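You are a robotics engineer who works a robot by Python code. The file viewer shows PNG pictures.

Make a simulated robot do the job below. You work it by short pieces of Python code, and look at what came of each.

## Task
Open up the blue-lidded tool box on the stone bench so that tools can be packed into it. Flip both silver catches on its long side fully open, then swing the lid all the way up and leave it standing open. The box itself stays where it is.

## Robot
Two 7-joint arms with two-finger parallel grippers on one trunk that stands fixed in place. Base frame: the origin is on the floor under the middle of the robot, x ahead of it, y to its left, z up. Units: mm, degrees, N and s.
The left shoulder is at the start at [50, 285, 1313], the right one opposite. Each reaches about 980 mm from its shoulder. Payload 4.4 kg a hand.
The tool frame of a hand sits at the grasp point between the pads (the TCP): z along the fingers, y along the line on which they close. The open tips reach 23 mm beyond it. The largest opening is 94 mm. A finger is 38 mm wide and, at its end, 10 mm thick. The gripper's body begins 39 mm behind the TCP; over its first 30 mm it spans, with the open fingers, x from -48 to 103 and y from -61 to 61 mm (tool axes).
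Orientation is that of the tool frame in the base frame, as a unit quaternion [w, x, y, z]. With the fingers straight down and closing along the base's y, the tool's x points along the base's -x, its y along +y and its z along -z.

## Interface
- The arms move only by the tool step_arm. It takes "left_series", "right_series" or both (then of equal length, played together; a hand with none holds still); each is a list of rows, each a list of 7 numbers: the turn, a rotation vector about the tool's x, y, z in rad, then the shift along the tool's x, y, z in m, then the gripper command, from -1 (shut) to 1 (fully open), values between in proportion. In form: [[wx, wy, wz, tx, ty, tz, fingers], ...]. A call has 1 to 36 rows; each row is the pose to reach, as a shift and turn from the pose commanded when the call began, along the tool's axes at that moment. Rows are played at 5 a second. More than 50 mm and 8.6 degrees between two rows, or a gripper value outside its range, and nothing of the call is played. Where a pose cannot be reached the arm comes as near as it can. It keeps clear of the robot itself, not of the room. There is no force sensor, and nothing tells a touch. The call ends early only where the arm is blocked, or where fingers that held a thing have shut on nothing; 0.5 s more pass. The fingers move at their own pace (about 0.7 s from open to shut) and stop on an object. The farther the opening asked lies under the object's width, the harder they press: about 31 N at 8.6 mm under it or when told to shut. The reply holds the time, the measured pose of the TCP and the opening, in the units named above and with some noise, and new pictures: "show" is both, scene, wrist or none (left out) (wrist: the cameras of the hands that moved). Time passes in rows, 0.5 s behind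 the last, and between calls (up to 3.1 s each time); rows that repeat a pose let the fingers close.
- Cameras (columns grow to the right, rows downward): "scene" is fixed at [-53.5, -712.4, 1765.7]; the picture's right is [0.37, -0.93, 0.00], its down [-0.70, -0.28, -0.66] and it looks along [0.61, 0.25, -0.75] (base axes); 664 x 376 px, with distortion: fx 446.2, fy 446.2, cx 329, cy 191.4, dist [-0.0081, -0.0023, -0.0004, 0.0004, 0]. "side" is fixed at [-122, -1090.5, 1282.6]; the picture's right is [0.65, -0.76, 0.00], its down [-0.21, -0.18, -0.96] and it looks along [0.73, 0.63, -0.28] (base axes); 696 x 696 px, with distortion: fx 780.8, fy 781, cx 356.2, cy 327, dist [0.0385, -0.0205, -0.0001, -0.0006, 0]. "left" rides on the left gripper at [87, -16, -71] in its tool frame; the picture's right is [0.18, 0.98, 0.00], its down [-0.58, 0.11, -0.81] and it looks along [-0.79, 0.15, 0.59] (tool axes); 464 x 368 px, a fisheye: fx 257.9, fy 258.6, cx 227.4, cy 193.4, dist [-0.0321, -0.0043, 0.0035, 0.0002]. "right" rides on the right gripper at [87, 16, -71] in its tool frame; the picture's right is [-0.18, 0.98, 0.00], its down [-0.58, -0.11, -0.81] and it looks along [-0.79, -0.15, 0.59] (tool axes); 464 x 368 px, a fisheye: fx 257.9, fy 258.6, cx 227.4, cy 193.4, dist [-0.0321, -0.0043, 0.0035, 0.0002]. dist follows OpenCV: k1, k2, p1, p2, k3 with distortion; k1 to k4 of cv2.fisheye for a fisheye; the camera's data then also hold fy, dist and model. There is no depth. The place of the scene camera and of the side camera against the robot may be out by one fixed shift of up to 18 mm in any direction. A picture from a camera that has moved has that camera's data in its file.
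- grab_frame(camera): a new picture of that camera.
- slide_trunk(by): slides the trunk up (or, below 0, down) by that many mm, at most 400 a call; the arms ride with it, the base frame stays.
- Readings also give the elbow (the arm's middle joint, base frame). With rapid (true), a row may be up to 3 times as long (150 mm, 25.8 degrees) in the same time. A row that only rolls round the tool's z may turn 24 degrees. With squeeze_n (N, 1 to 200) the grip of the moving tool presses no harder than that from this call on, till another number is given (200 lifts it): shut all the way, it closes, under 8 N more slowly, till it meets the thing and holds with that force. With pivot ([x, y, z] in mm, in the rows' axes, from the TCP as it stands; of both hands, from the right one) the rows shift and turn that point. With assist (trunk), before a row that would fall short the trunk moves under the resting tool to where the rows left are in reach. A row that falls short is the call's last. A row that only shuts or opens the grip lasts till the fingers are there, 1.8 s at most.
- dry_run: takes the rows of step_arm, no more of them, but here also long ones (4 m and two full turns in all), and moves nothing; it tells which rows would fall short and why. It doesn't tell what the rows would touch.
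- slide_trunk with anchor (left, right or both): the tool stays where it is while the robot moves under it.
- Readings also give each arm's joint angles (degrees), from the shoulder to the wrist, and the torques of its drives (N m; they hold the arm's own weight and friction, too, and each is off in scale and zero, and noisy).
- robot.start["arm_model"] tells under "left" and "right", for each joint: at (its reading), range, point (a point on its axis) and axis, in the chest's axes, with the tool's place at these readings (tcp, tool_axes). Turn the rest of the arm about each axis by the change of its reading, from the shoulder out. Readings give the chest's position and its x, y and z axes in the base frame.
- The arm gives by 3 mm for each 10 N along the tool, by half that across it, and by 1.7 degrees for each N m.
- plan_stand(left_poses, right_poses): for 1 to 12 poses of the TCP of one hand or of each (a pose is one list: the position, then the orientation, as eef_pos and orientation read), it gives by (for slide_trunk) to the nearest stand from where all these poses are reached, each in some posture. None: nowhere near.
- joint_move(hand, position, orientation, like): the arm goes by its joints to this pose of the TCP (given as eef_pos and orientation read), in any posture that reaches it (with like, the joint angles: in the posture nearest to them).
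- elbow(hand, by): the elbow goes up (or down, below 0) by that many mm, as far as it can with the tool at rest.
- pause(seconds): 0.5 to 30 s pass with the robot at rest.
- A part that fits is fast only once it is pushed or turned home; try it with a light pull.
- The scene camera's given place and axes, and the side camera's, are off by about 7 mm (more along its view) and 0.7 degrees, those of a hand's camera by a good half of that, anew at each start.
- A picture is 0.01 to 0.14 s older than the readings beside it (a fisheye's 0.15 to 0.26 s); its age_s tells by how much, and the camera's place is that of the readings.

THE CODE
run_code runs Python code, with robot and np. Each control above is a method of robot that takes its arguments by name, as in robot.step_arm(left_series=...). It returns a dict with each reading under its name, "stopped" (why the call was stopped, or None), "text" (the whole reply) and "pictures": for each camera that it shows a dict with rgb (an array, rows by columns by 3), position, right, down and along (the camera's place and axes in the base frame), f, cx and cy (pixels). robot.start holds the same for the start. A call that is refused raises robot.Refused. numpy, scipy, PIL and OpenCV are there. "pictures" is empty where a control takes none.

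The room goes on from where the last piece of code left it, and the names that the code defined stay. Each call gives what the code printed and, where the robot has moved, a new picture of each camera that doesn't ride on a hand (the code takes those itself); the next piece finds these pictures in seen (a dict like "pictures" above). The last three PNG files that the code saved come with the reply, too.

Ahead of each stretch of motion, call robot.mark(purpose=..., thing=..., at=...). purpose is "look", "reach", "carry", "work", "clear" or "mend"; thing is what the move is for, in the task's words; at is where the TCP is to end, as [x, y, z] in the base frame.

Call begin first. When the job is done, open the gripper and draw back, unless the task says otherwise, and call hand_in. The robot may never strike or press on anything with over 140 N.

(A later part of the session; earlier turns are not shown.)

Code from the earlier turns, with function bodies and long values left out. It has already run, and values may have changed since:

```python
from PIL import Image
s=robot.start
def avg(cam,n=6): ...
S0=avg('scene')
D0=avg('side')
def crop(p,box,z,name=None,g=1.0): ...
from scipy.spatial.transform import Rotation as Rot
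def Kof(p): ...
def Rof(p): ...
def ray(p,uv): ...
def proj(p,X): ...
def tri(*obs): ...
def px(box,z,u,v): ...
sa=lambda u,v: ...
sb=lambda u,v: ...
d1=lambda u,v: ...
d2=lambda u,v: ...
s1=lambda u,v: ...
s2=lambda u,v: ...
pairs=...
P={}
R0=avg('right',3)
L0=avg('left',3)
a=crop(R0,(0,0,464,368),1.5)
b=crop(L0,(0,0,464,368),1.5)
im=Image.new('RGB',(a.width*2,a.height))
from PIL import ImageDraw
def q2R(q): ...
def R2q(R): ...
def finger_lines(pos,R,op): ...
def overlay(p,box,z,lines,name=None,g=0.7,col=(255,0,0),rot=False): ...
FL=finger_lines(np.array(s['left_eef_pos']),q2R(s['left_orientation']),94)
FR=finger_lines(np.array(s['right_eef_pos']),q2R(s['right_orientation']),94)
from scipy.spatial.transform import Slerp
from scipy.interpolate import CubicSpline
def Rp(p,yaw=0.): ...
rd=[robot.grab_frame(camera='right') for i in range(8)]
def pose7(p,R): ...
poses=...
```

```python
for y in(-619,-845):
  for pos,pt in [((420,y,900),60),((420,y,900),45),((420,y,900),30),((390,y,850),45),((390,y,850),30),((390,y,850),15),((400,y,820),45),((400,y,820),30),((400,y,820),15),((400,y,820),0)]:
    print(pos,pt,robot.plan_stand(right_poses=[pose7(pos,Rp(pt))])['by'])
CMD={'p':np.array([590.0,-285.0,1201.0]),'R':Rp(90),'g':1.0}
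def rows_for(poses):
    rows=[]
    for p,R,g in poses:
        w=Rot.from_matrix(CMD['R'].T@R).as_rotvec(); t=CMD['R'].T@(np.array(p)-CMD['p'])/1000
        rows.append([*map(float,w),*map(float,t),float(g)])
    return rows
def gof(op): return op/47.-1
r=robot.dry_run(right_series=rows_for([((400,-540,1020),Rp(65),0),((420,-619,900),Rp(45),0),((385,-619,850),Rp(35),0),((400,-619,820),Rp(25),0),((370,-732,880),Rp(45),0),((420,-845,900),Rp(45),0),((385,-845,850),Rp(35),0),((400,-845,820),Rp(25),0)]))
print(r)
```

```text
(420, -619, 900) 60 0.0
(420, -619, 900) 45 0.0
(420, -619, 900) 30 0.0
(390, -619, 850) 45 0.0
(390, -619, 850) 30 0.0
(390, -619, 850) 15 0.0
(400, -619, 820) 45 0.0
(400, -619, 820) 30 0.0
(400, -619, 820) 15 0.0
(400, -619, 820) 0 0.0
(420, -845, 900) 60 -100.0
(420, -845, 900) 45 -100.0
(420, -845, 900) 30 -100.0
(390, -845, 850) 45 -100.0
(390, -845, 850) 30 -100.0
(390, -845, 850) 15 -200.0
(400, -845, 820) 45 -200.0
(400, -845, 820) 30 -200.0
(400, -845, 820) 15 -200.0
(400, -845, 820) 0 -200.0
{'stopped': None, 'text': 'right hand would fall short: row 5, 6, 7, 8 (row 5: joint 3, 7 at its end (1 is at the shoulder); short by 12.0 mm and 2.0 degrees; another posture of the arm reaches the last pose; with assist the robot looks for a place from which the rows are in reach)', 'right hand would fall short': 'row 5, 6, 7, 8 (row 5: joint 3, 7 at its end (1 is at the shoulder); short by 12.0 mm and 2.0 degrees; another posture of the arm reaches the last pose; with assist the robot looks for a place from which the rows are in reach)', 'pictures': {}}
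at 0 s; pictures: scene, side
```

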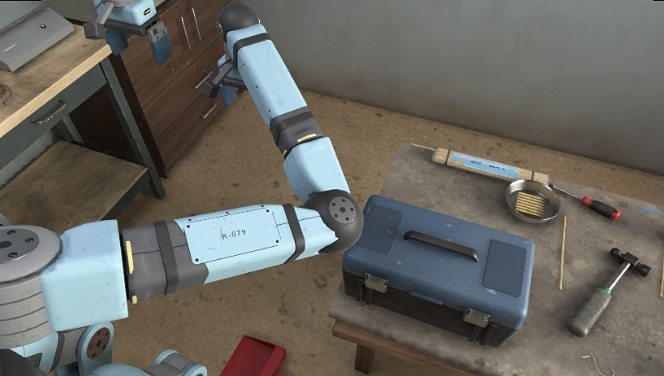

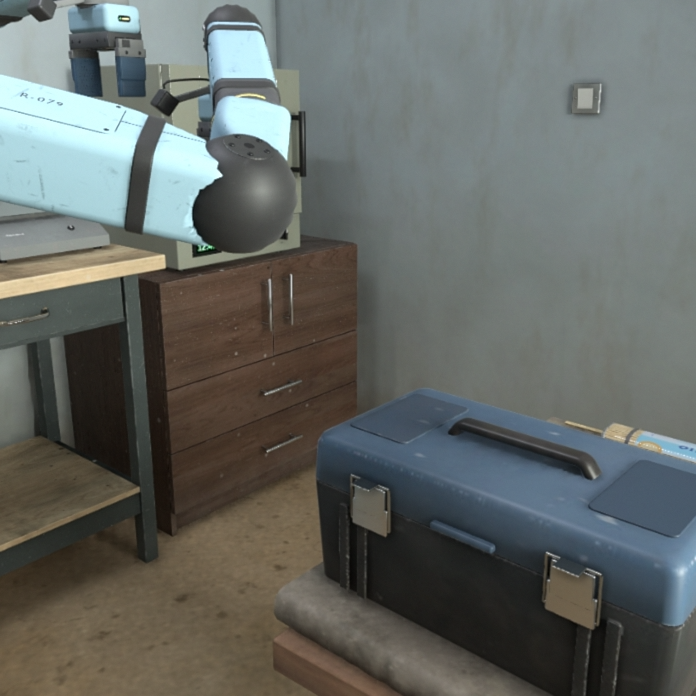

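```python
from scipy.optimize import least_squares
AM=s['arm_model']['right']; at=np.array(AM['at']); rng=np.array(AM['range']); pts=np.array(AM['point']); axs=np.array(AM['axis']); axs/=np.linalg.norm(axs,axis=1)[:,None]
def fk(q,cz=1313.,full=False):
    R=np.eye(3);t=np.zeros(3);J=[];A=[]
    for i in range(7):
        J.append(R@pts[i]+t+[0,0,cz]);A.append(R@axs[i])
        Ri=Rot.from_rotvec(axs[i]*np.radians(q[i]-at[i])).as_matrix(); ti=pts[i]-Ri@pts[i]
        t=R@ti+t;R=R@Ri
    p=R@np.array(AM['tcp'])+t+[0,0,cz]; Rt=R@np.array(AM['tool_axes']).T
    return (p,Rt,np.array(J),np.array(A)) if full else (p,Rt)
def ik(p,R,q0,cz,w=0.02):
    def f(q):
        a,b=fk(q,cz); return np.r_[a-p,Rot.from_matrix(b@R.T).as_rotvec()*300,(q-q0)*w]
    r=least_squares(f,np.clip(q0,rng[:,0]+2.1,rng[:,1]-2.1),bounds=(rng[:,0]+2,rng[:,1]-2)); return r.x,np.linalg.norm(r.fun[:6])
way=[((500,-420,1100),78),((400,-540,1020),65),((420,-619,900),45),((385,-619,850),35),((400,-619,820),25),((370,-732,880),45),((420,-845,900),45),((385,-845,850),35),((400,-845,820),25),((430,-732,885),55),((520,-732,1060),55),((700,-732,1090),70)]
for cz in(1313,1213,1113,1050):
    q=at.copy();print(cz)
    for p,pt in way:
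        q,e=ik(np.array(p),Rp(pt),q,cz); print(p,pt,q.round(0),round(e,1),fk(q,cz,True)[2][3].round(0))
```

```text
1313
(500, -420, 1100) 78 [ 52.  73. -55. 121.  72. -85.  44.] 0.0 [ 165. -683. 1238.]
(400, -540, 1020) 65 [ 44. 100. -74. 126.  59. -42.  42.] 0.0 [  17. -702. 1355.]
(420, -619, 900) 45 [ 44.  92. -93. 108. -16. -16. 105.] 0.1 [  50. -706. 1311.]
(385, -619, 850) 35 [ 37.  89. -99. 104. -62. -30. 149.] 0.0 [  66. -704. 1287.]
(400, -619, 820) 25 [  34.   82. -100.   96.  -73.  -43.  159.] 0.0 [  91. -698. 1246.]
(370, -732, 880) 45 [  98.  101. -145.   95.  -89.   -1.  170.] 6.9 [ -17. -699. 1287.]
(420, -845, 900) 45 [  96.   91. -145.   73.   12.   18.   78.] 0.1 [  59. -705. 1297.]
(385, -845, 850) 35 [  74.   84. -142.   68.   67.   35.   33.] 0.0 [  97. -702. 1283.]
(400, -845, 820) 25 [  60.   76. -138.   60.   84.   51.   26.] 0.0 [ 144. -688. 1241.]
(430, -732, 885) 55 [  75.   91. -120.   90.   95.  -10.   -6.] 0.0 [  55. -705. 1301.]
(520, -732, 1060) 55 [  88.   93. -105.   92.   90.  -38.   -2.] 0.0 [  44. -705. 1308.]
(700, -732, 1090) 70 [  90.   63. -102.   55.  101.  -60.  -10.] 0.0 [ 258. -650. 1308.]
1213
(500, -420, 1100) 78 [ 60.  72. -48. 121.  80. -97.  44.] 0.0 [ 181. -680. 1152.]
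(400, -540, 1020) 65 [ 56. 105. -70. 130.  75. -53.  33.] 0.0 [ -23. -695. 1270.]
(420, -619, 900) 45 [  67.  102. -102.  117.   34.  -18.   54.] 0.0 [ -18. -699. 1237.]
(385, -619, 850) 35 [ 109.  112. -145.  115.    3.  -12.   69.] 0.0 [ -85. -678. 1150.]
(400, -619, 820) 25 [  92.   97. -145.  109.  -68.  -30.  149.] 0.0 [  10. -703. 1195.]
(370, -732, 880) 45 [  81.  109. -116.  104.  -80.   11.  161.] 0.0 [ -71. -688. 1223.]
(420, -845, 900) 45 [ 102.  103. -127.   82.  -54.   26.  133.] 0.0 [ -26. -698. 1185.]
(385, -845, 850) 35 [ 122.  112. -145.   80.  -38.   23.  107.] 0.1 [ -66. -678. 1120.]
(400, -845, 820) 25 [  91.   93. -145.   74.   60.   34.   32.] 0.0 [  39. -705. 1196.]
(430, -732, 885) 55 [  95.  102. -122.   98.   87.  -29.   -4.] 0.0 [ -20. -699. 1196.]
(520, -732, 1060) 55 [ 106.   96. -107.   95.   89.  -54.   -1.] 0.0 [  27. -705. 1201.]
(700, -732, 1090) 70 [ 101.   63. -105.   56.  100.  -69.   -9.] 0.0 [ 252. -652. 1248.]
1113
(500, -420, 1100) 78 [  69.   67.  -42.  117.   86. -111.   44.] 0.0 [ 218. -667. 1064.]
(400, -540, 1020) 65 [   0.   55.   34.  130.   67. -113.   18.] 0.0 [  69. -634.  880.]
(420, -619, 900) 45 [-14.  36.  43. 122.  54. -83.  -9.] 0.0 [ -14. -541.  785.]
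(385, -619, 850) 35 [-20.  24.  47. 123.  57. -70. -22.] 0.0 [ -65. -467.  752.]
(400, -619, 820) 25 [-18.  18.  46. 119.  60. -58. -32.] 0.0 [ -61. -426.  733.]
(370, -732, 880) 45 [-21.  38.  55. 110.  65. -79. -24.] 0.0 [ -52. -556.  808.]
(420, -845, 900) 45 [-11.  50.  50.  87.  69. -77. -33.] 0.0 [  14. -618.  859.]
(385, -845, 850) 35 [-13.  40.  56.  88.  73. -71. -44.] 0.0 [  -7. -570.  809.]
(400, -845, 820) 25 [ -8.  35.  56.  84.  78. -65. -54.] 0.0 [  15. -541.  781.]
(430, -732, 885) 55 [-11.  46.  43. 103.  59. -86. -17.] 0.0 [   9. -596.  833.]
(520, -732, 1060) 55 [ 15.  65.  24.  94.  67. -93.  -6.] 0.0 [ 111. -670.  955.]
(700, -732, 1090) 70 [  71.   46.  -12.   52.   39. -105.  -20.] 0.0 [ 333. -586. 1037.]
1050
(500, -420, 1100) 78 [  85.   67.  -52.  113.   93. -113.   45.] 0.0 [ 230. -665. 1047.]
(400, -540, 1020) 65 [ 85. 102. -66. 128.  92. -82.  27.] 0.0 [ -22. -699. 1065.]
(420, -619, 900) 45 [ 82. 112. -90. 124.  75. -39.  19.] 0.0 [ -86. -682. 1069.]
(385, -619, 850) 35 [  89.  118. -107.  127.   58.  -22.   25.] 0.0 [-132. -664. 1047.]
(400, -619, 820) 25 [ 109.  121. -127.  124.   44.  -16.   29.] 0.0 [-137. -653.  972.]
(370, -732, 880) 45 [ 112.  121. -109.  111.   88.  -50.  -11.] 0.0 [-136. -653.  969.]
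(420, -845, 900) 45 [ 117.  110. -111.   88.   99.  -53.  -26.] 0.0 [ -61. -685.  986.]
(385, -845, 850) 35 [ 124.  119. -119.   91.  104.  -43.  -38.] 0.0 [-103. -660.  936.]
(400, -845, 820) 25 [ 136.  123. -128.   88.  110.  -38.  -49.] 0.0 [ -93. -644.  885.]
(430, -732, 885) 55 [ 127.  112. -119.  105.   82.  -64.   -5.] 0.0 [ -56. -682.  959.]
(520, -732, 1060) 55 [ 134.   92. -112.   91.   89.  -77.   -1.] 0.0 [  56. -705. 1045.]
(700, -732, 1090) 70 [ 117.   58. -109.   47.  102.  -83.  -12.] 0.0 [ 268. -630. 1154.]
at 0 s; pictures: none, as the robot has not moved
```

```python
for dz in(100,150,200,250):
    r=robot.dry_run(right_series=rows_for([(np.array(p)+[0,0,dz],Rp(pt),0) for p,pt in way[1:]]))
    print(dz,r['text'])
```

```text
100 every row is in reach
150 every row is in reach
200 every row is in reach
250 every row is in reach
at 0 s; pictures: scene, side
```

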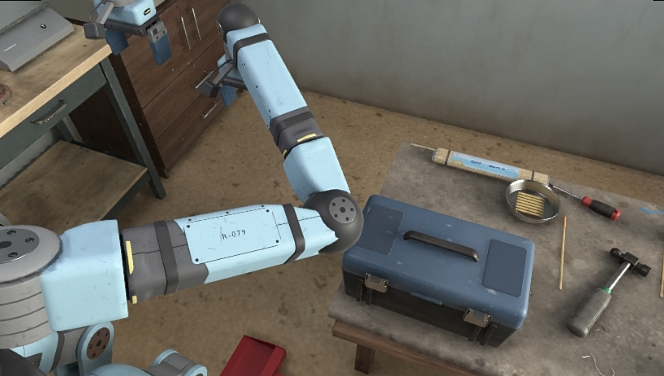

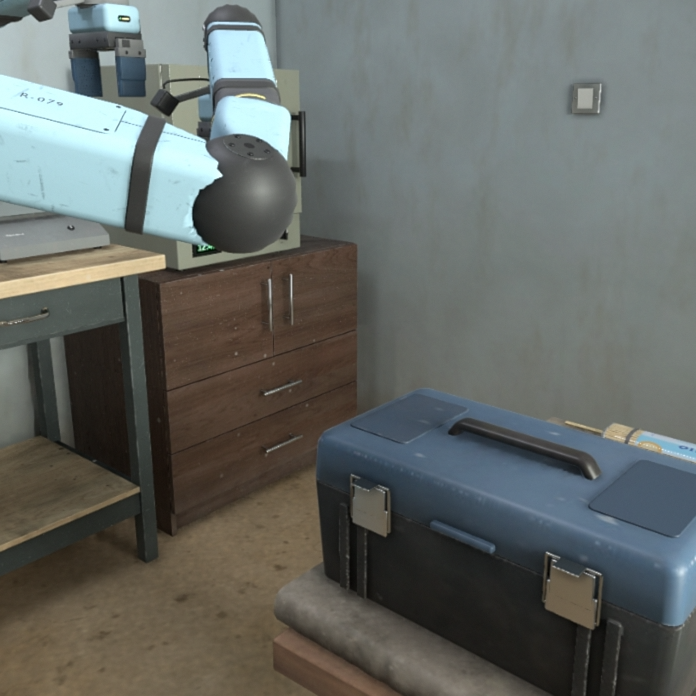

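```python
print('wood bench corner',tri((S0,(109,42)),(D0,(164,256))))
print('device corner',tri((S0,(75,30)),(D0,(110,240))))
print('stone bench corner',tri((S0,(329,314)),(D0,(275,605))))
print('wood beam corner',tri((S0,(333,329)),(D0,(274,640))))
crop(L0,(0,0,464,368),2.5,'a.png',0.7)
```

```text
wood bench corner (array([1055.01,  602.13,  887.03]), [19.9, 19.9])
device corner (array([999.07, 715.85, 928.99]), [2.2, 2.2])
stone bench corner (array([ 403.28, -523.94,  732.57]), [5.0, 5.0])
wood beam corner (array([ 380.98, -544.12,  709.4 ]), [4.4, 4.4])
at 0 s; pictures: a.png
```

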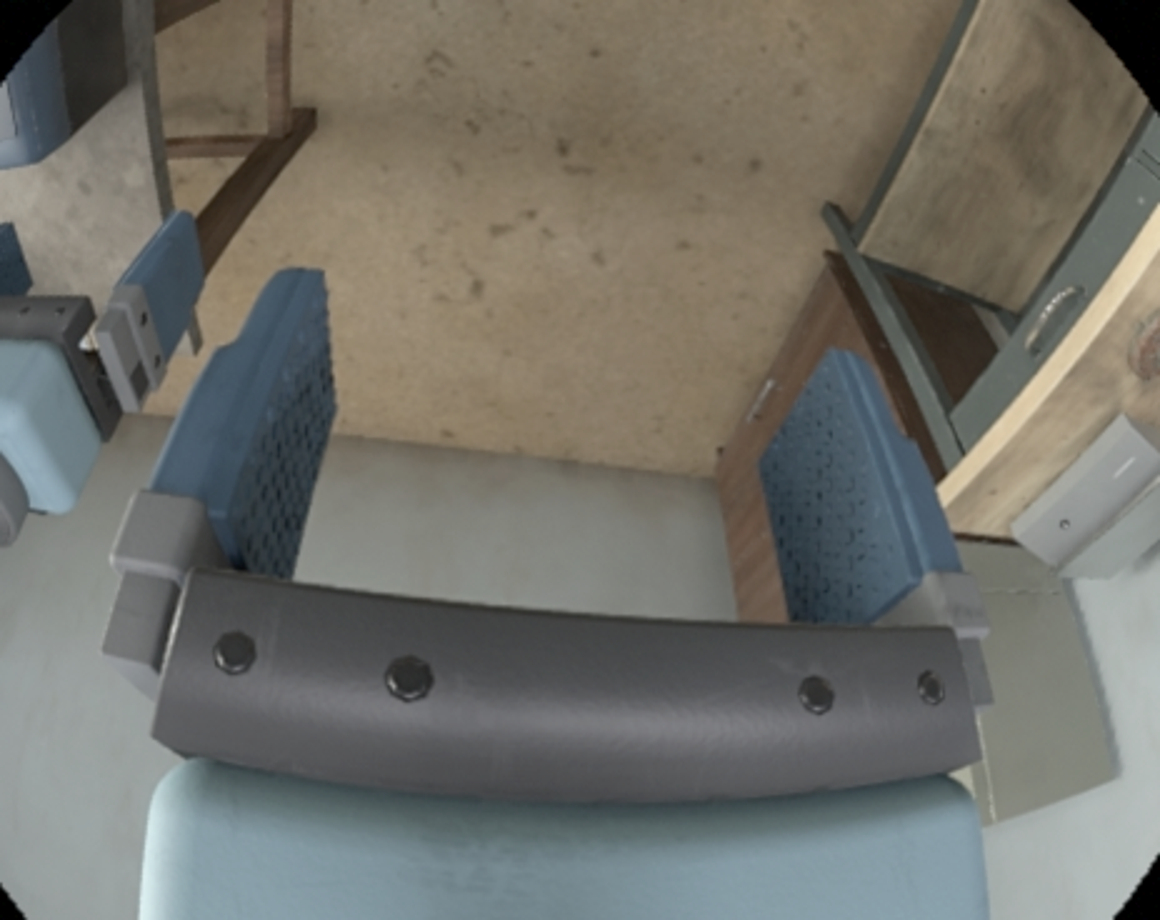

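```python
robot.mark(purpose='reach',thing='near silver catch of the tool box',at=[385,-590,965])
LOG=[]
def rep(r):
    LOG.append(r)
    R=q2R(r['right_orientation']); 
    print('t',r['t'],'stop',r['stopped'],'pos',r['right_eef_pos'],'err',np.array(r['right_eef_pos'])-CMD['p'],'roterr',np.degrees(Rot.from_matrix(R@CMD['R'].T).as_rotvec()),'open',r['right_opening'])
    print('  q',r['right_joint angles'],'tau',r['right_joint torques'],'elbow',r['right_elbow'],'chest',r['chest position'])
r=robot.slide_trunk(by=-200); CMD['p']=CMD['p']+[0,0,-200]; rep(r); print(r['text'])
R1=avg('right',4); R1['rd']=r; R0['rd']=s
def mj(n): t=np.arange(1,n+1)/n; return 10*t**3-15*t**4+6*t**5
def ss(n): t=np.arange(1,n+1)/n; return 3*t**2-2*t**3
def path(keys,n):
    # keys: list of (p,R,g) after the current pose; smooth spline through them
    ks=[(CMD['p'],CMD['R'],CMD['g'])]+list(keys)
    Pp=np.array([k[0] for k in ks],float); d=np.r_[0,np.cumsum(np.linalg.norm(np.diff(Pp,axis=0),axis=1)+1e-3)]; d/=d[-1]
    cs=CubicSpline(d,Pp,bc_type='natural'); sl=Slerp(d,Rot.from_matrix([k[1] for k in ks]))
    return [(cs(u),sl(min(u,1)).as_matrix(),float(np.interp(u,d,[k[2] for k in ks]))) for u in ss(n)]
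def go(poses,**kw):
    r=robot.step_arm(right_series=rows_for(poses),**kw)
    CMD['p']=np.array(poses[-1][0],float);CMD['R']=poses[-1][1];CMD['g']=poses[-1][2]
    rep(r)
    if r['stopped']: print(r['text'])
    return r
pp=path([((450,-420,995),Rp(75),0.7),((385,-590,965),Rp(60),0.3)],15)
print(robot.dry_run(right_series=rows_for(pp+[(np.array(p),Rp(pt),0) for p,pt in way[2:]]))['text'])
```

```text
t 3.2 stop None pos [589.8, -286.3, 1001.3] err [-0.2 -1.3  0.3] roterr [ 0.    0.   -0.23] open 94.0
  q [68.1, 43.5, -53.3, 102.8, 78.3, -113.5, 51.8] tau [23.2, 3.09, 11.42, 1.78, -0.36, 0.19, -0.1] elbow [347.3, -561.9, 1008.2] chest [-0.2, -0.6, 1113.4]
t: 3.2
left_eef_pos: [533.7, -88.6, 1112.8]
left_orientation: [0.001, 0.0, 1.0, 0.0]
left_opening: 94.1
left_joint angles: [100.9, 4.5, -80.8, 84.9, -80.0, 100.7, -97.8]
left_joint torques: [19.27, 1.84, 11.53, -1.43, 0.15, -0.05, 0.02]
left_elbow: [461.5, 298.9, 1196.0]
right_eef_pos: [589.8, -286.3, 1001.3]
right_orientation: [0.0, 0.002, 1.0, 0.0]
right_opening: 94.0
right_joint angles: [68.1, 43.5, -53.3, 102.8, 78.3, -113.5, 51.8]
right_joint torques: [23.2, 3.09, 11.42, 1.78, -0.36, 0.19, -0.1]
right_elbow: [347.3, -561.9, 1008.2]
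trunk travel left (down, up): [-192.0, 371.0]
chest position: [-0.2, -0.6, 1113.4]
chest axes: [[1.0, 0.0, 0.0002], [0.0, 1.0, 0.0], [-0.0002, 0.0, 1.0]]
every row is in reach
at 3 s; pictures: scene, side
```

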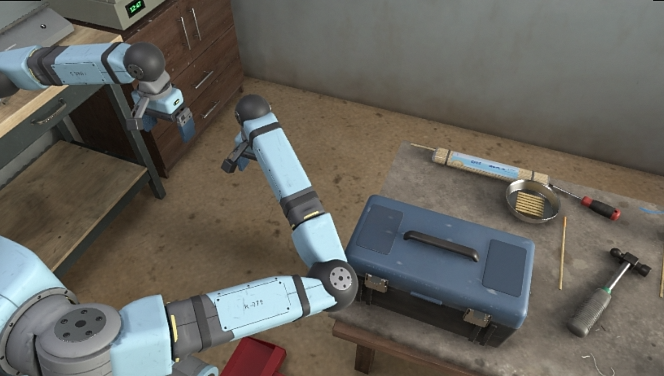

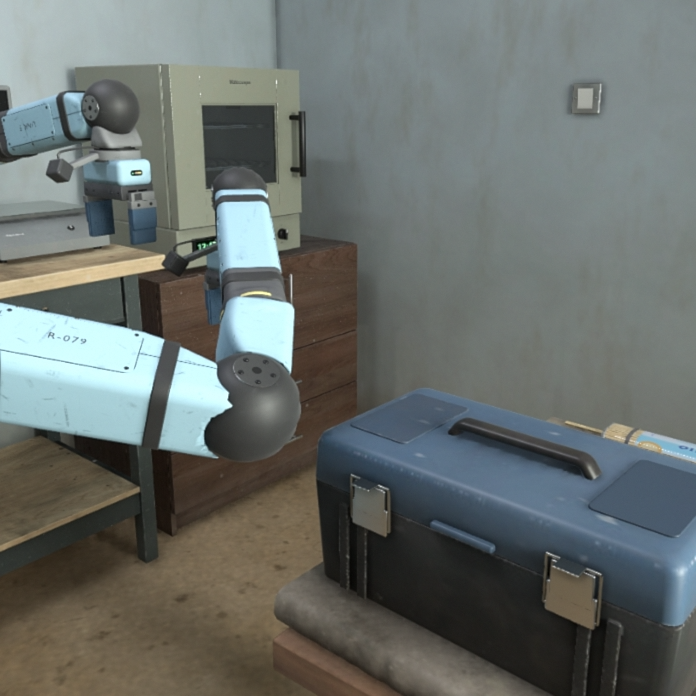

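```python
S1=avg('scene');D1=avg('side')
r=go(pp)
R2=avg('right',5); R2['rd']=r
S2=avg('scene',4);D2=avg('side',4)
overlay(R2,(0,0,464,368),3,[],'a.png',rot=True)
```

```text
t 6.7 stop None pos [384.2, -591.4, 964.4] err [-0.8 -1.4 -0.6] roterr [-0.02  0.34 -0.36] open 62.0
  q [60.4, 113.3, -70.0, 127.7, 83.9, -49.0, 21.2] tau [1.5, 9.01, 11.6, -1.98, -0.57, 0.66, -0.09] elbow [-77.6, -678.3, 1191.4] chest [-0.3, 0.0, 1112.4]
at 7 s; pictures: scene, side, a.png
```

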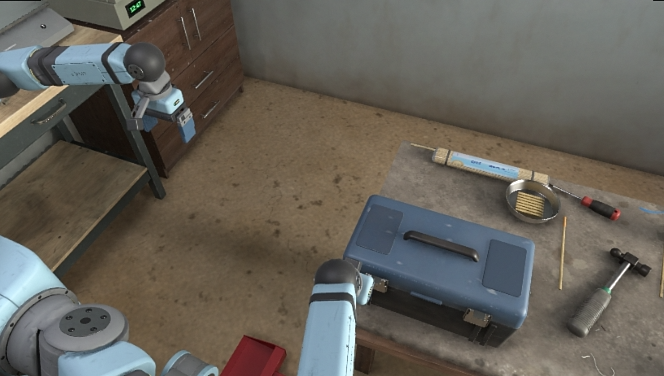

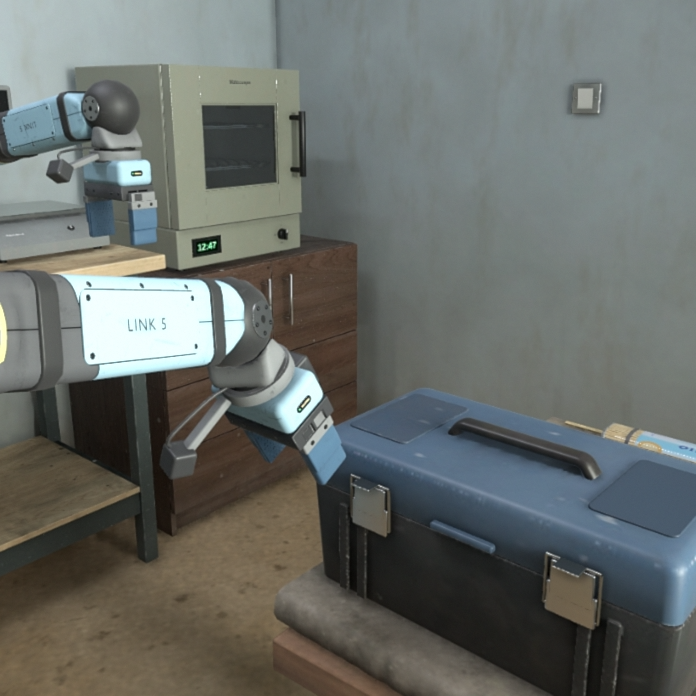

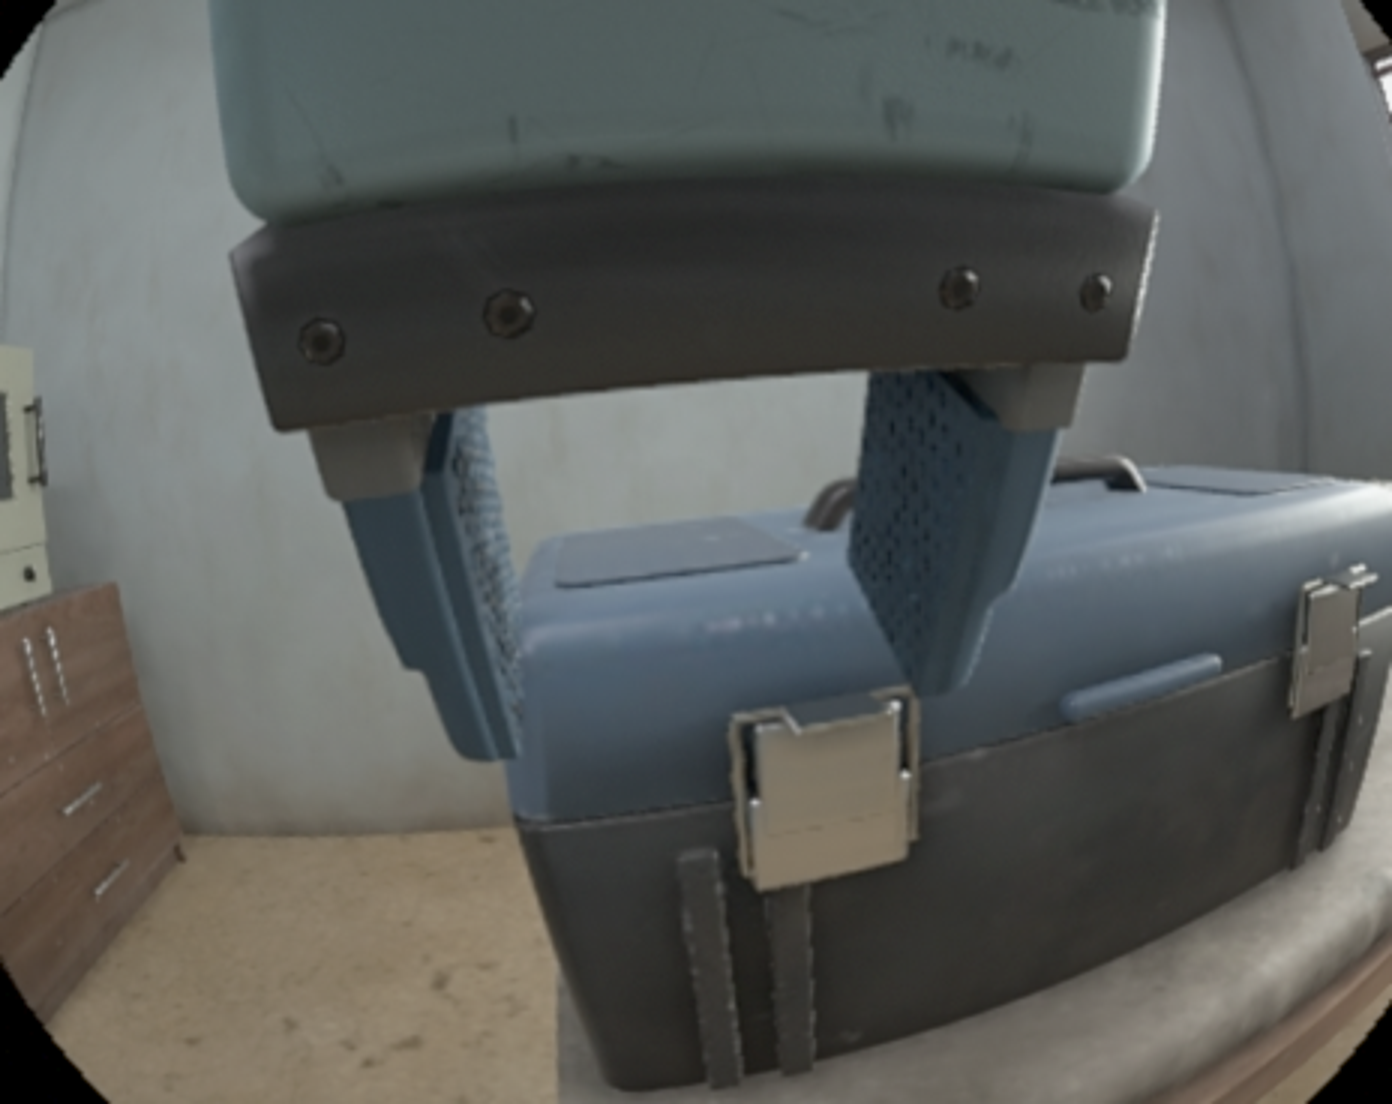

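```python
def flip(p):
    q=dict(p); q['rgb']=np.ascontiguousarray(p['rgb'][::-1,::-1]); h,w=p['rgb'].shape[:2]
    q['cx']=w-1-p['cx'];q['cy']=h-1-p['cy'];q['right']=-p['right'];q['down']=-p['down'];return q
H0,H1,H2=flip(R0),flip(R1),flip(R2)
crop(H2,(215,210,325,310),10,'a.png',0.7)
crop(H2,(340,140,464,260),9,'b.png',0.7)
crop(D2,(220,380,360,500),8,'c.png',0.7)
```

```text
at 7 s; pictures: a.png, b.png, c.png
```

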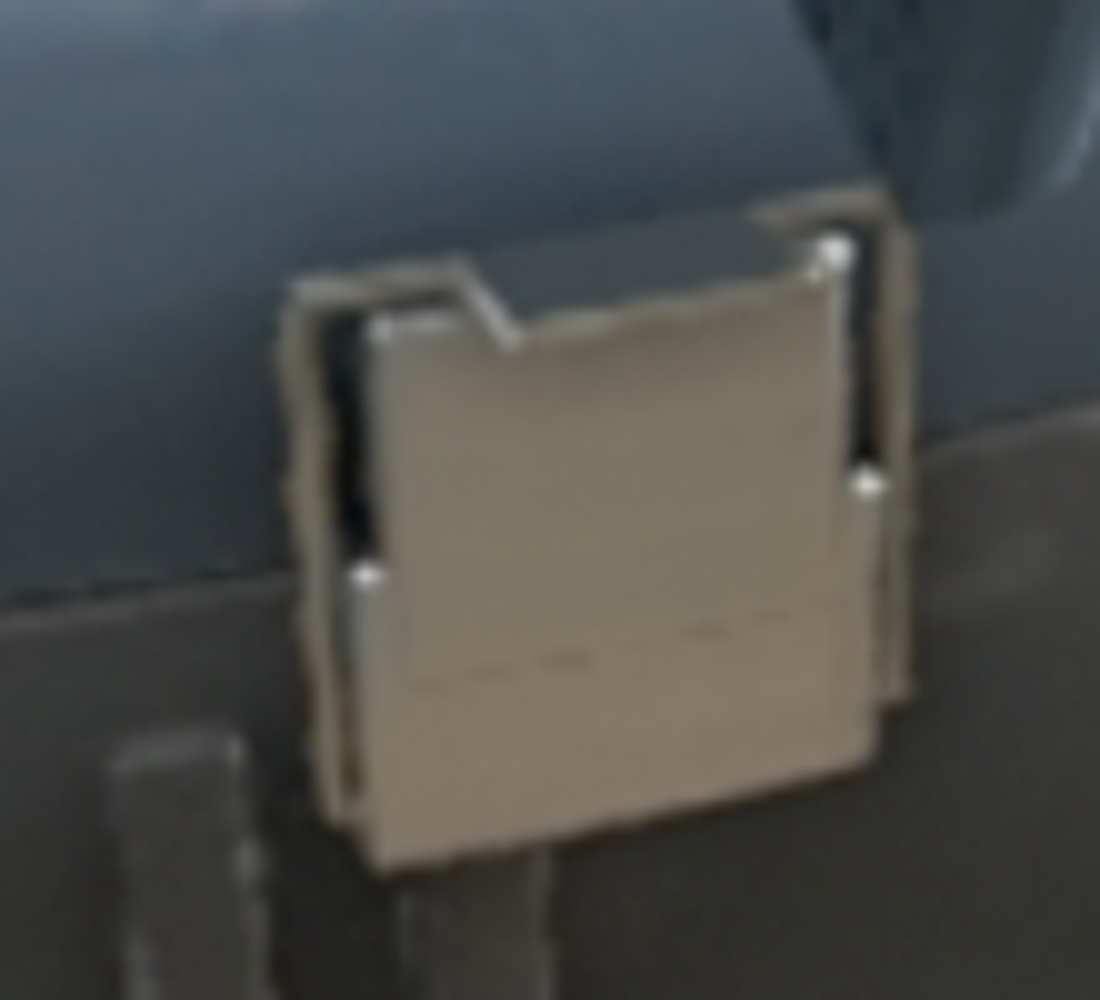

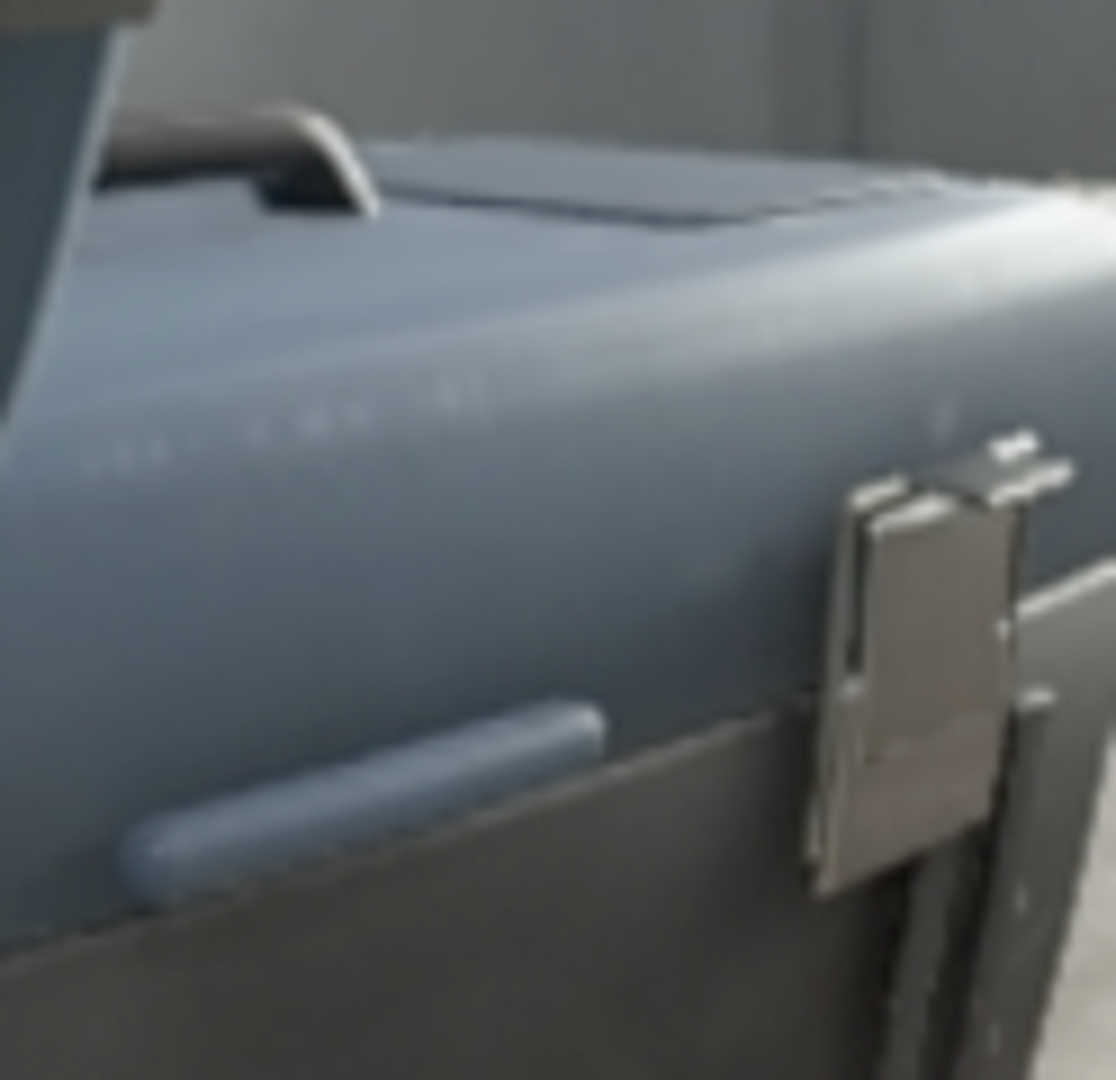

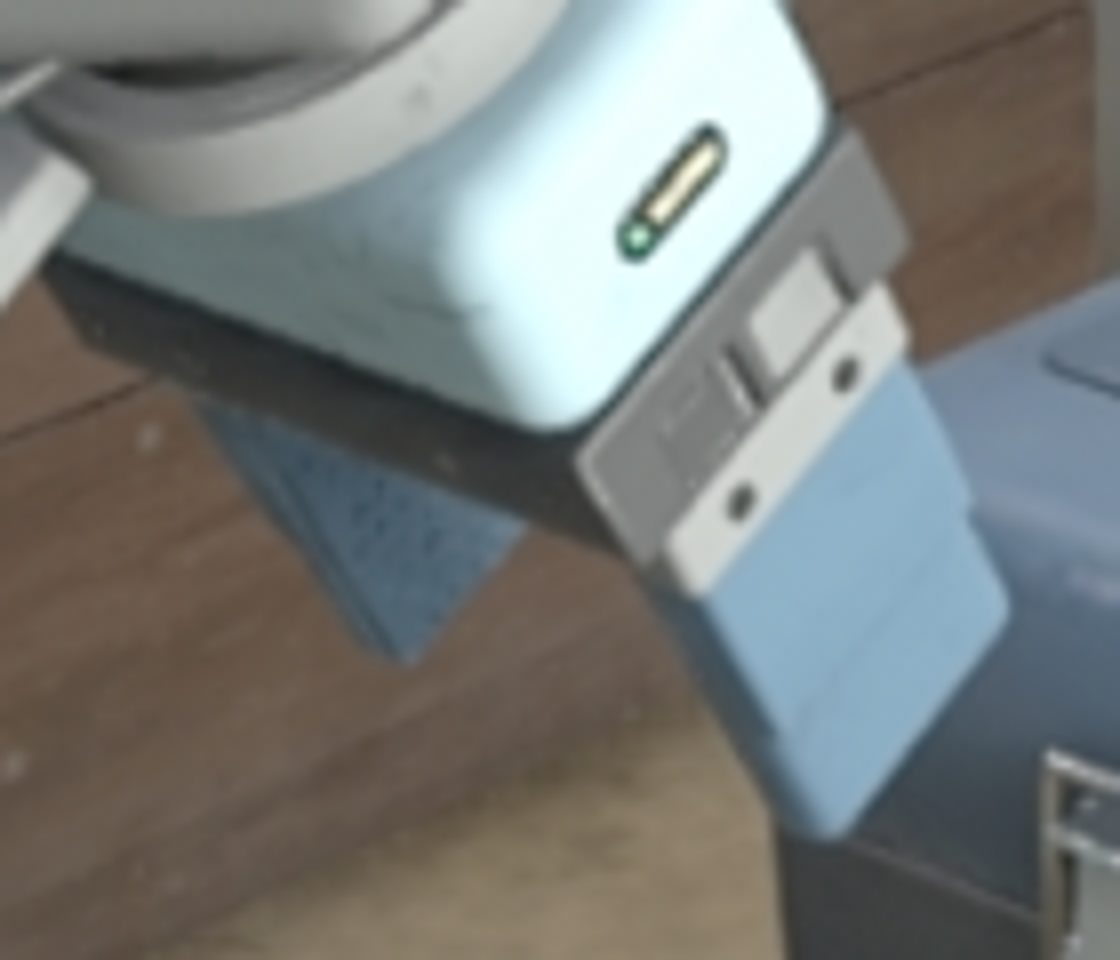

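```python
crop(H0,(344,240,464,368),8,'a.png',0.7)
crop(H1,(0,0,464,368),2.5,'b.png',0.7)
crop(H2,(150,140,330,270),7,'c.png',0.7)
```

```text
at 7 s; pictures: a.png, b.png, c.png
```

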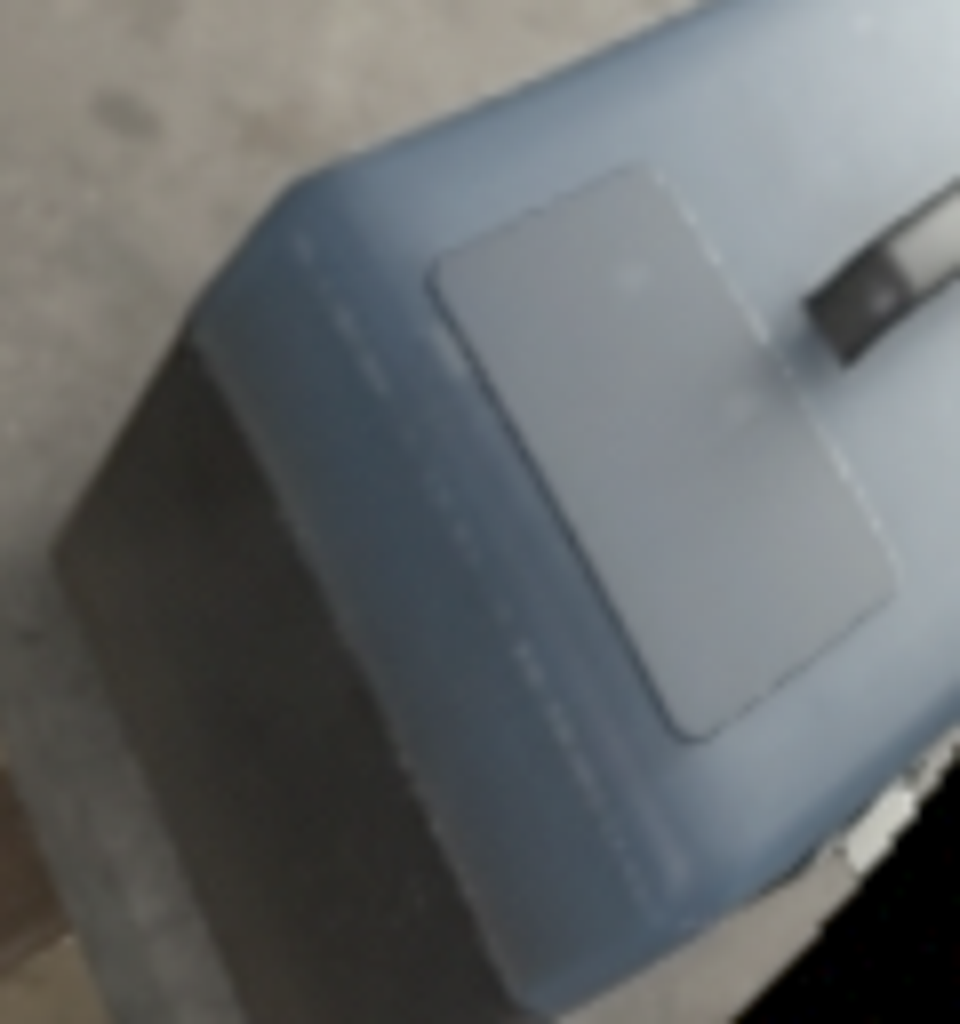

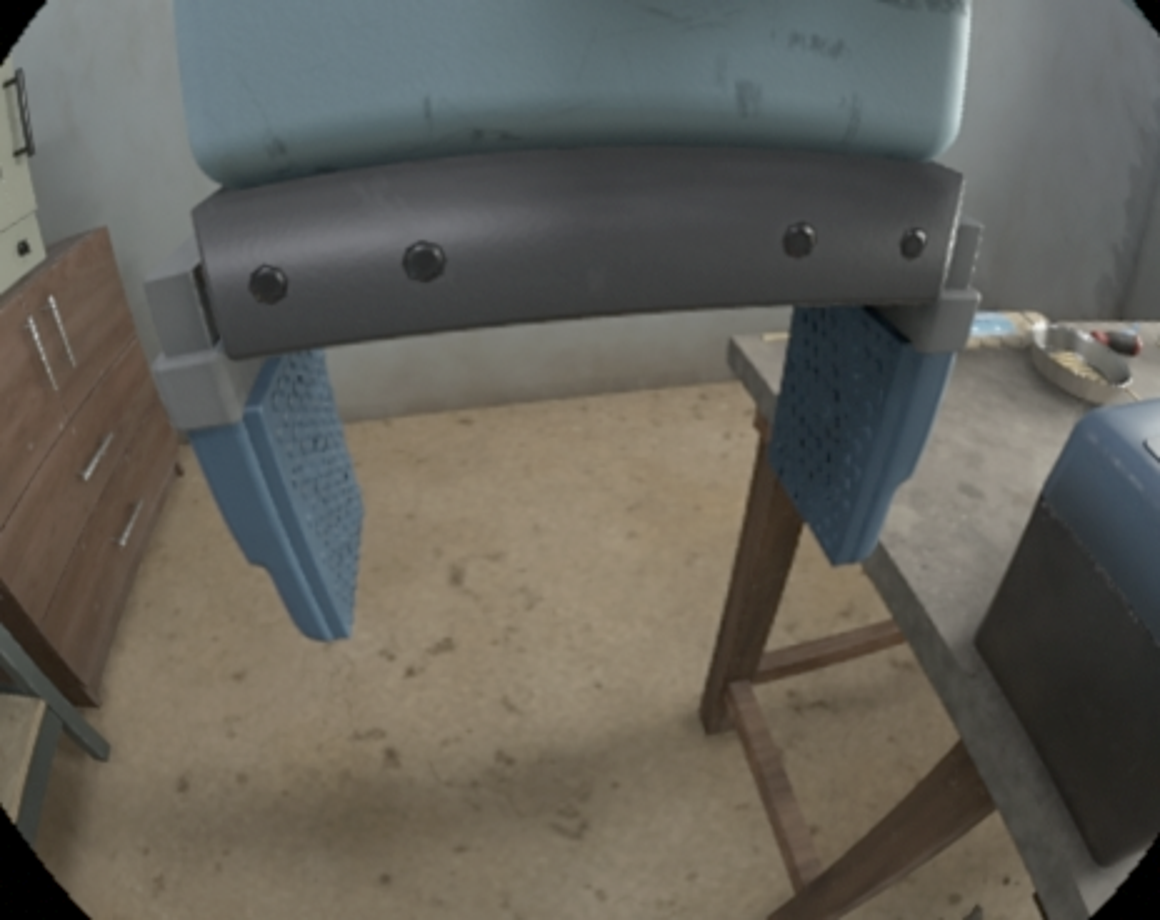

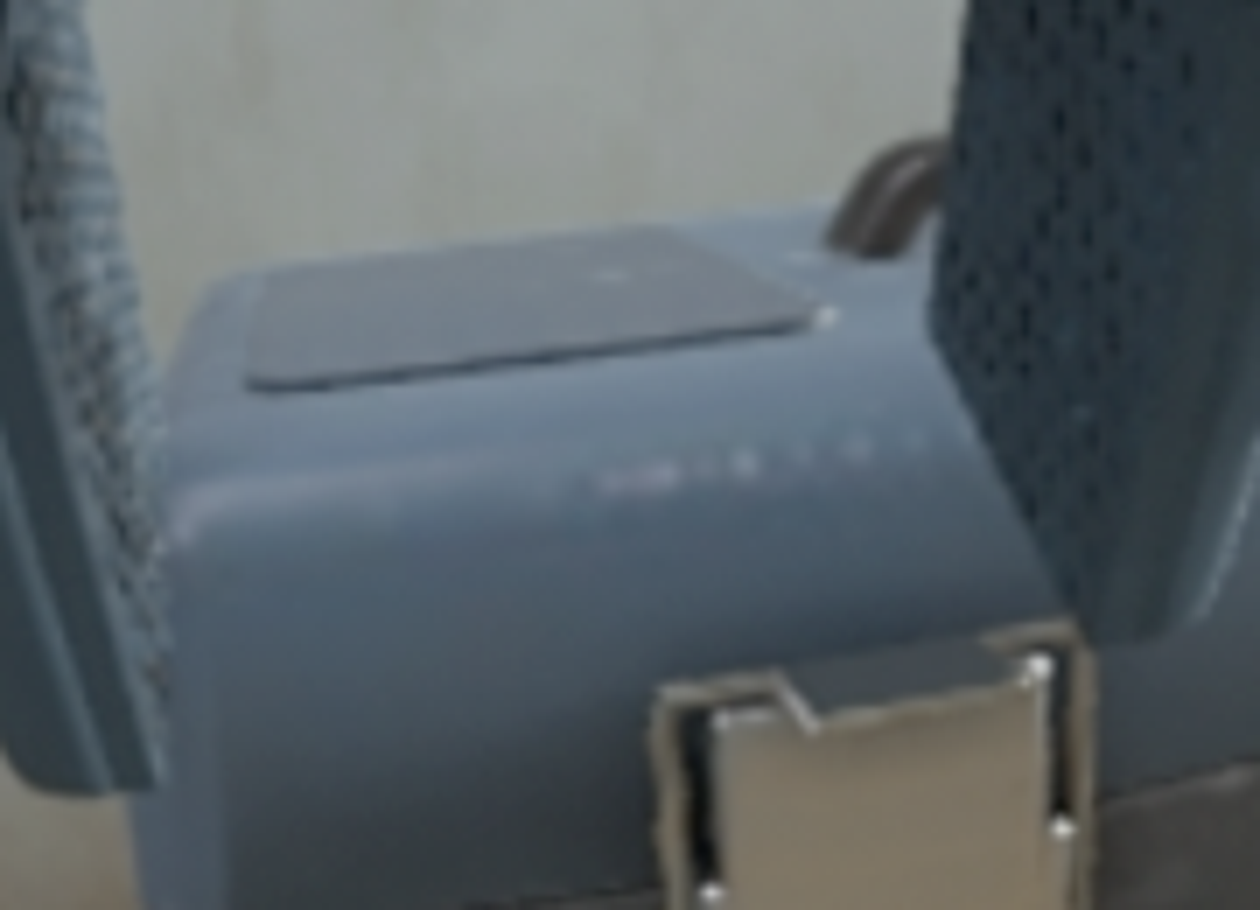

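```python
VIEWS={'S':('scene',S0,None),'D':('side',D0,None),'H0':('hand',H0,s),'H1':('hand',H1,R1['rd']),'H2':('hand',H2,R2['rd'])}
PR=dict(bx=(462,50),by=(-735,50),bz=(872,50),yaw=(1,5),cy=(113,10),xp=(-8,5),hl=(19,5),zl=(20,10),hb=(22,5),zb0=(-30,10),zb1=(0,10),
 xt=(-23,10),ht=(12,5),zt=(25,10),xtr=(-6,5),xo=(-5,5),ho=(25,5),zo=(25,10),zl0=(-15,10),px0=(35,20),px1=(165,20),py0=(103,20),py1=(181,20),pz=(55,20),
 xlip=(-8,5),hlip=(35,5),zlip=(8,8),fw=(18,1),fz=(23,0.4),ft=(9,1),sx=(30,10),sz=(-48,10),sa=(40,20),sb=(20,20),L=(200,20),W=(200,20),Hb=(120,20),ry=(150,20),rz=(-18,10),rx=(-5,3))
for c,(a,b) in dict(scene=(11,0.7),side=(11,0.7),hand=(2.5,0.4)).items():
    for i in range(3): PR[f'{c}t{i}']=(0,a);PR[f'{c}r{i}']=(0,b)
def addview(k,p,rd):
    VIEWS[k]=('hand',p,rd)
    for i in range(3): PR[f'{k}t{i}']=(0,0.5);PR[f'{k}r{i}']=(0,0.12)
for k in('H0','H1','H2'): addview(k,*VIEWS[k][1:])
def corr(p,c,m,k=None):
    q=dict(p);R=Rof(p); t=np.array([m[f'{c}t{i}'] for i in range(3)]); w=np.array([m[f'{c}r{i}'] for i in range(3)])
    if k and f'{k}t0' in m: t=t+[m[f'{k}t{i}'] for i in range(3)]; w=w+[m[f'{k}r{i}'] for i in range(3)]
    q['position']=p['position']+R@t; R=R@Rot.from_rotvec(np.radians(w)).as_matrix(); q['right'],q['down'],q['along']=R.T; return q
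def B(m,x,y,z):
    a=np.radians(m['yaw']);return np.array([m['bx']+x*np.cos(a)-y*np.sin(a),m['by']+x*np.sin(a)+y*np.cos(a),m['bz']+z])
def T(rd,x,y,z,h='right'): return np.array(rd[h+'_eef_pos'])+q2R(rd[h+'_orientation'])@np.array([x,y,z],float)
OBS=[]
def ob(v,expr,uv,sg=0.6): OBS.append((v,'box',compile('('+expr+')','','eval'),np.array(uv),sg,None,expr))
def of(v,expr,uv,rd,sg=0.8,h='right'): OBS.append((v,h,compile('('+expr+')','','eval'),np.array(uv),sg,rd,expr))
ex={'loop TL':'xo,C+ho,zo','loop TR':'xo,C-ho,zo','tab FL':'xt,C+ht,zt','tab FR':'xt,C-ht,zt','tab RL':'xtr,C+ht,zt+0.7','tab RR':'xtr,C-ht,zt+0.7','plate BL':'xp,C+hb+.7,zb0','plate BR':'xp,C-hb-.7,zb0','shoulder R':'xp,C-hb,zb1','shoulder L':'xp,C+hb,zb1','lever TR':'xp,C-hl,zl','lever TL':'xp,C+hl,zl','lever BL':'xp,C+hl,zl0'}
def E(k): return ex[k[2:]].replace('C','cy' if k[0]=='A' else '-cy')
ex2={'panelR FL':'px0,-py0,pz','panelR FR':'px0,-py1,pz','panelR BL':'px1,-py0,pz','panelL FR':'px0,py0,pz','panelL BR':'px1,py0,pz','panelL FL':'px0,py1,pz','panelL BL':'px1,py1,pz','lip L':'xlip,hlip,zlip','lip R':'xlip,-hlip,zlip'}
for k,(a,b) in pairs.items():
    if k[:2] in('A ','B '): ob('S',E(k),a);ob('D',E(k),b)
    elif k in ex2: ob('S',ex2[k],a,1);ob('D',ex2[k],b,1.5)
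ob('S','px1,-py1,pz',sa(830,317),1)
for k,uv in {'A shoulder L':(240,378),'A tab RR':(480,250)}.items(): ob('D',E(k),d1(*uv))
for k,uv in {'B shoulder L':(237,405),'B shoulder R':(708,606),'B lever TL':(278,203),'B tab RR':(615,284),'B tab RL':(355,175)}.items(): ob('D',E(k),d2(*uv))
for k,uv in {'A loop TL':(292,290),'A loop TR':(888,190),'A tab FL':(512,340),'A tab FR':(820,270),'A tab RL':(455,262),'A tab RR':(748,210),'A lever TL':(380,330),'A lever TR':(835,251),'A shoulder L':(366,574),'A shoulder R':(868,483),'A plate BL':(375,872),'A plate BR':(878,755),'A lever BL':(408,690)}.items(): ob('H2',E(k),px((215,210),10,*uv))
for k,uv in {'B loop TL':(852,497),'B tab FL':(990,497),'B tab FR':(1065,468),'B lever TL':(876,526),'B shoulder L':(853,685),'B shoulder R':(1006,627),'B plate BL':(823,895),'B plate BR':(987,815),'B loop TR':(1030,438)}.items(): ob('H2',E(k),px((340,140),9,*uv),0.8)
ob('H2',ex2['lip L'],px((340,140),9,152,852),1.2);ob('H2',ex2['lip R'],px((340,140),9,598,718),1.2)
ob('H2',ex2['panelL FL'],px((150,140),7,240,388),1.2);ob('H2',ex2['panelL FR'],px((150,140),7,840,320),1.5)
for k,uv in {'panelL FL':(692,750),'panelL FR':(910,585),'panelL BR':(645,157),'panelL BL':(422,270)}.items(): ob('H0',ex2[k],px((344,240),8,*uv),1)
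# fingers
h1=lambda u,v:px((0,0),2.5,u,v)
for e,uv in {'fw,47,fz':(349,638),'-fw,47,fz':(364,510),'fw,-47,fz':(835,566),'-fw,-47,fz':(770,458)}.items(): of('H1',e,h1(*uv),R1['rd'],1.0)
for e,uv in {'sx,sa,sz':(268,284),'sx,sb,sz':(424,260),'sx,-sb,sz':(799,239),'sx,-sa,sz':(913,242)}.items(): of('H1',e,h1(*uv),R1['rd'],0.6)
for e,uv in {'fw,31,fz':(160,790),'-fw,-31,fz':(927,325),'fw,-31,fz':(1100,648)}.items(): of('H2',e,px((150,140),7,*uv),R2['rd'],1.0)
for e,uv in {'fw,31,fz':(412,667),'fw,-31-ft,fz':(835,845),'-fw,-31-ft,fz':(1014,610),'sx,-sb,sz':(443,460),'sx,sa,sz':(97,328)}.items(): of('D',e,px((220,380),8,*uv),R2['rd'],0.8 if 'f' in e else 300)
for e,uv in {'-fw,47,fz':(513,483),'-fw,-47-ft,fz':(730,483),'fw,-47,fz':(595,483)}.items(): of('D',e,px((0,0),5,*uv),s,1.0,'left')
for e,uv in {'-fw,47,fz':(353,273),'fw,47,fz':(282,332),'-fw,-47-ft,fz':(610,335),'fw,-47-ft,fz':(543,396)}.items(): of('S',e,px((70,0),6,*uv),s,1.0,'left')
for e,uv in {'-fw,47,fz':(1002,580),'fw,47,fz':(947,642)}.items(): of('S',e,px((70,0),6,*uv),s,1.0)
M={}
def fit(verbose=True):
    global M,SD
    ks=list(PR);x0=np.array([PR[k][0] for k in ks],float);sg=np.array([PR[k][1] for k in ks],float)
    def res(x,raw=False):
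        m=dict(zip(ks,x));cams={k:corr(p,c,m,k) for k,(c,p,rd) in VIEWS.items()};cams0={k:corr(p,c,m) for k,(c,p,rd) in VIEWS.items()}
        groups={}
        for i,(v,kind,e,uv,s_,rd,_) in enumerate(OBS):
            X=eval(e,{'np':np},m); X=B(m,*X) if kind=='box' else T(rd,*X,h=kind)
            groups.setdefault((v,kind=='box'),[]).append((i,X))
        out=np.zeros((len(OBS),2))
        for (v,isb),l in groups.items():
            out[[i for i,_ in l]]=proj((cams if isb else cams0)[v],[X for _,X in l])
        out-=np.array([o[3] for o in OBS])
        if raw: return out
        return np.r_[(out/np.array([o[4] for o in OBS])[:,None]).ravel(),(x-x0)/sg]
    r=least_squares(res,np.array([M.get(k,PR[k][0]) for k in ks],float),x_scale=sg,loss='soft_l1',f_scale=1.5,diff_step=None)
    M=dict(zip(ks,r.x));SD=dict(zip(ks,np.sqrt(np.diag(np.linalg.inv(r.jac.T@r.jac)))))
    if verbose:
        print(', '.join(f'{k}={M[k]:.1f}±{SD[k]:.1f}' for k in ks if not k.startswith('H') or k=='Hb'))
        o=res(r.x,True)
        for a,b in zip(OBS,o):
            if np.linalg.norm(b)/a[4]>2.2: print(a[0],a[6],b)
        print('cost',r.cost,len(OBS))
fit()
```

```text
bx=459.8±2.6, by=-740.6±0.7, bz=883.9±3.7, yaw=0.1±0.2, cy=112.0±0.3, xp=-7.0±2.5, hl=18.8±0.2, zl=20.1±3.6, hb=21.8±0.2, zb0=-29.9±3.6, zb1=-1.1±3.6, xt=-22.1±2.5, ht=11.7±0.2, zt=24.8±3.6, xtr=-7.5±2.5, xo=-6.1±2.5, ho=25.0±0.2, zo=24.4±3.6, zl0=-12.1±3.6, px0=37.5±2.6, px1=165.1±2.7, py0=101.2±0.7, py1=179.3±0.7, pz=55.6±3.6, xlip=-6.9±2.5, hlip=34.4±0.7, zlip=7.4±3.6, fw=18.2±0.3, fz=23.0±0.4, ft=10.1±0.8, sx=23.6±1.4, sz=-46.2±0.8, sa=39.2±0.8, sb=21.5±0.5, L=200.0±20.0, W=200.0±20.0, Hb=120.0±20.0, ry=150.0±20.0, rz=-18.0±10.0, rx=-5.0±3.0, scenet0=10.3±5.7, scener0=0.2±0.3, scenet1=1.5±5.8, scener1=-0.1±0.3, scenet2=-5.4±1.6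, scener2=0.3±0.1, sidet0=6.2±3.8, sider0=0.1±0.2, sidet1=-4.7±2.9, sider1=0.3±0.2, sidet2=5.9±2.6, sider2=-0.2±0.2, handt0=1.7±0.5, handr0=0.2±0.3, handt1=3.2±0.7, handr1=-0.1±0.2, handt2=-1.2±0.7, handr2=0.2±0.1
cost 32.131516159605226 111
at 7 s; pictures: none, as the robot has not moved
```

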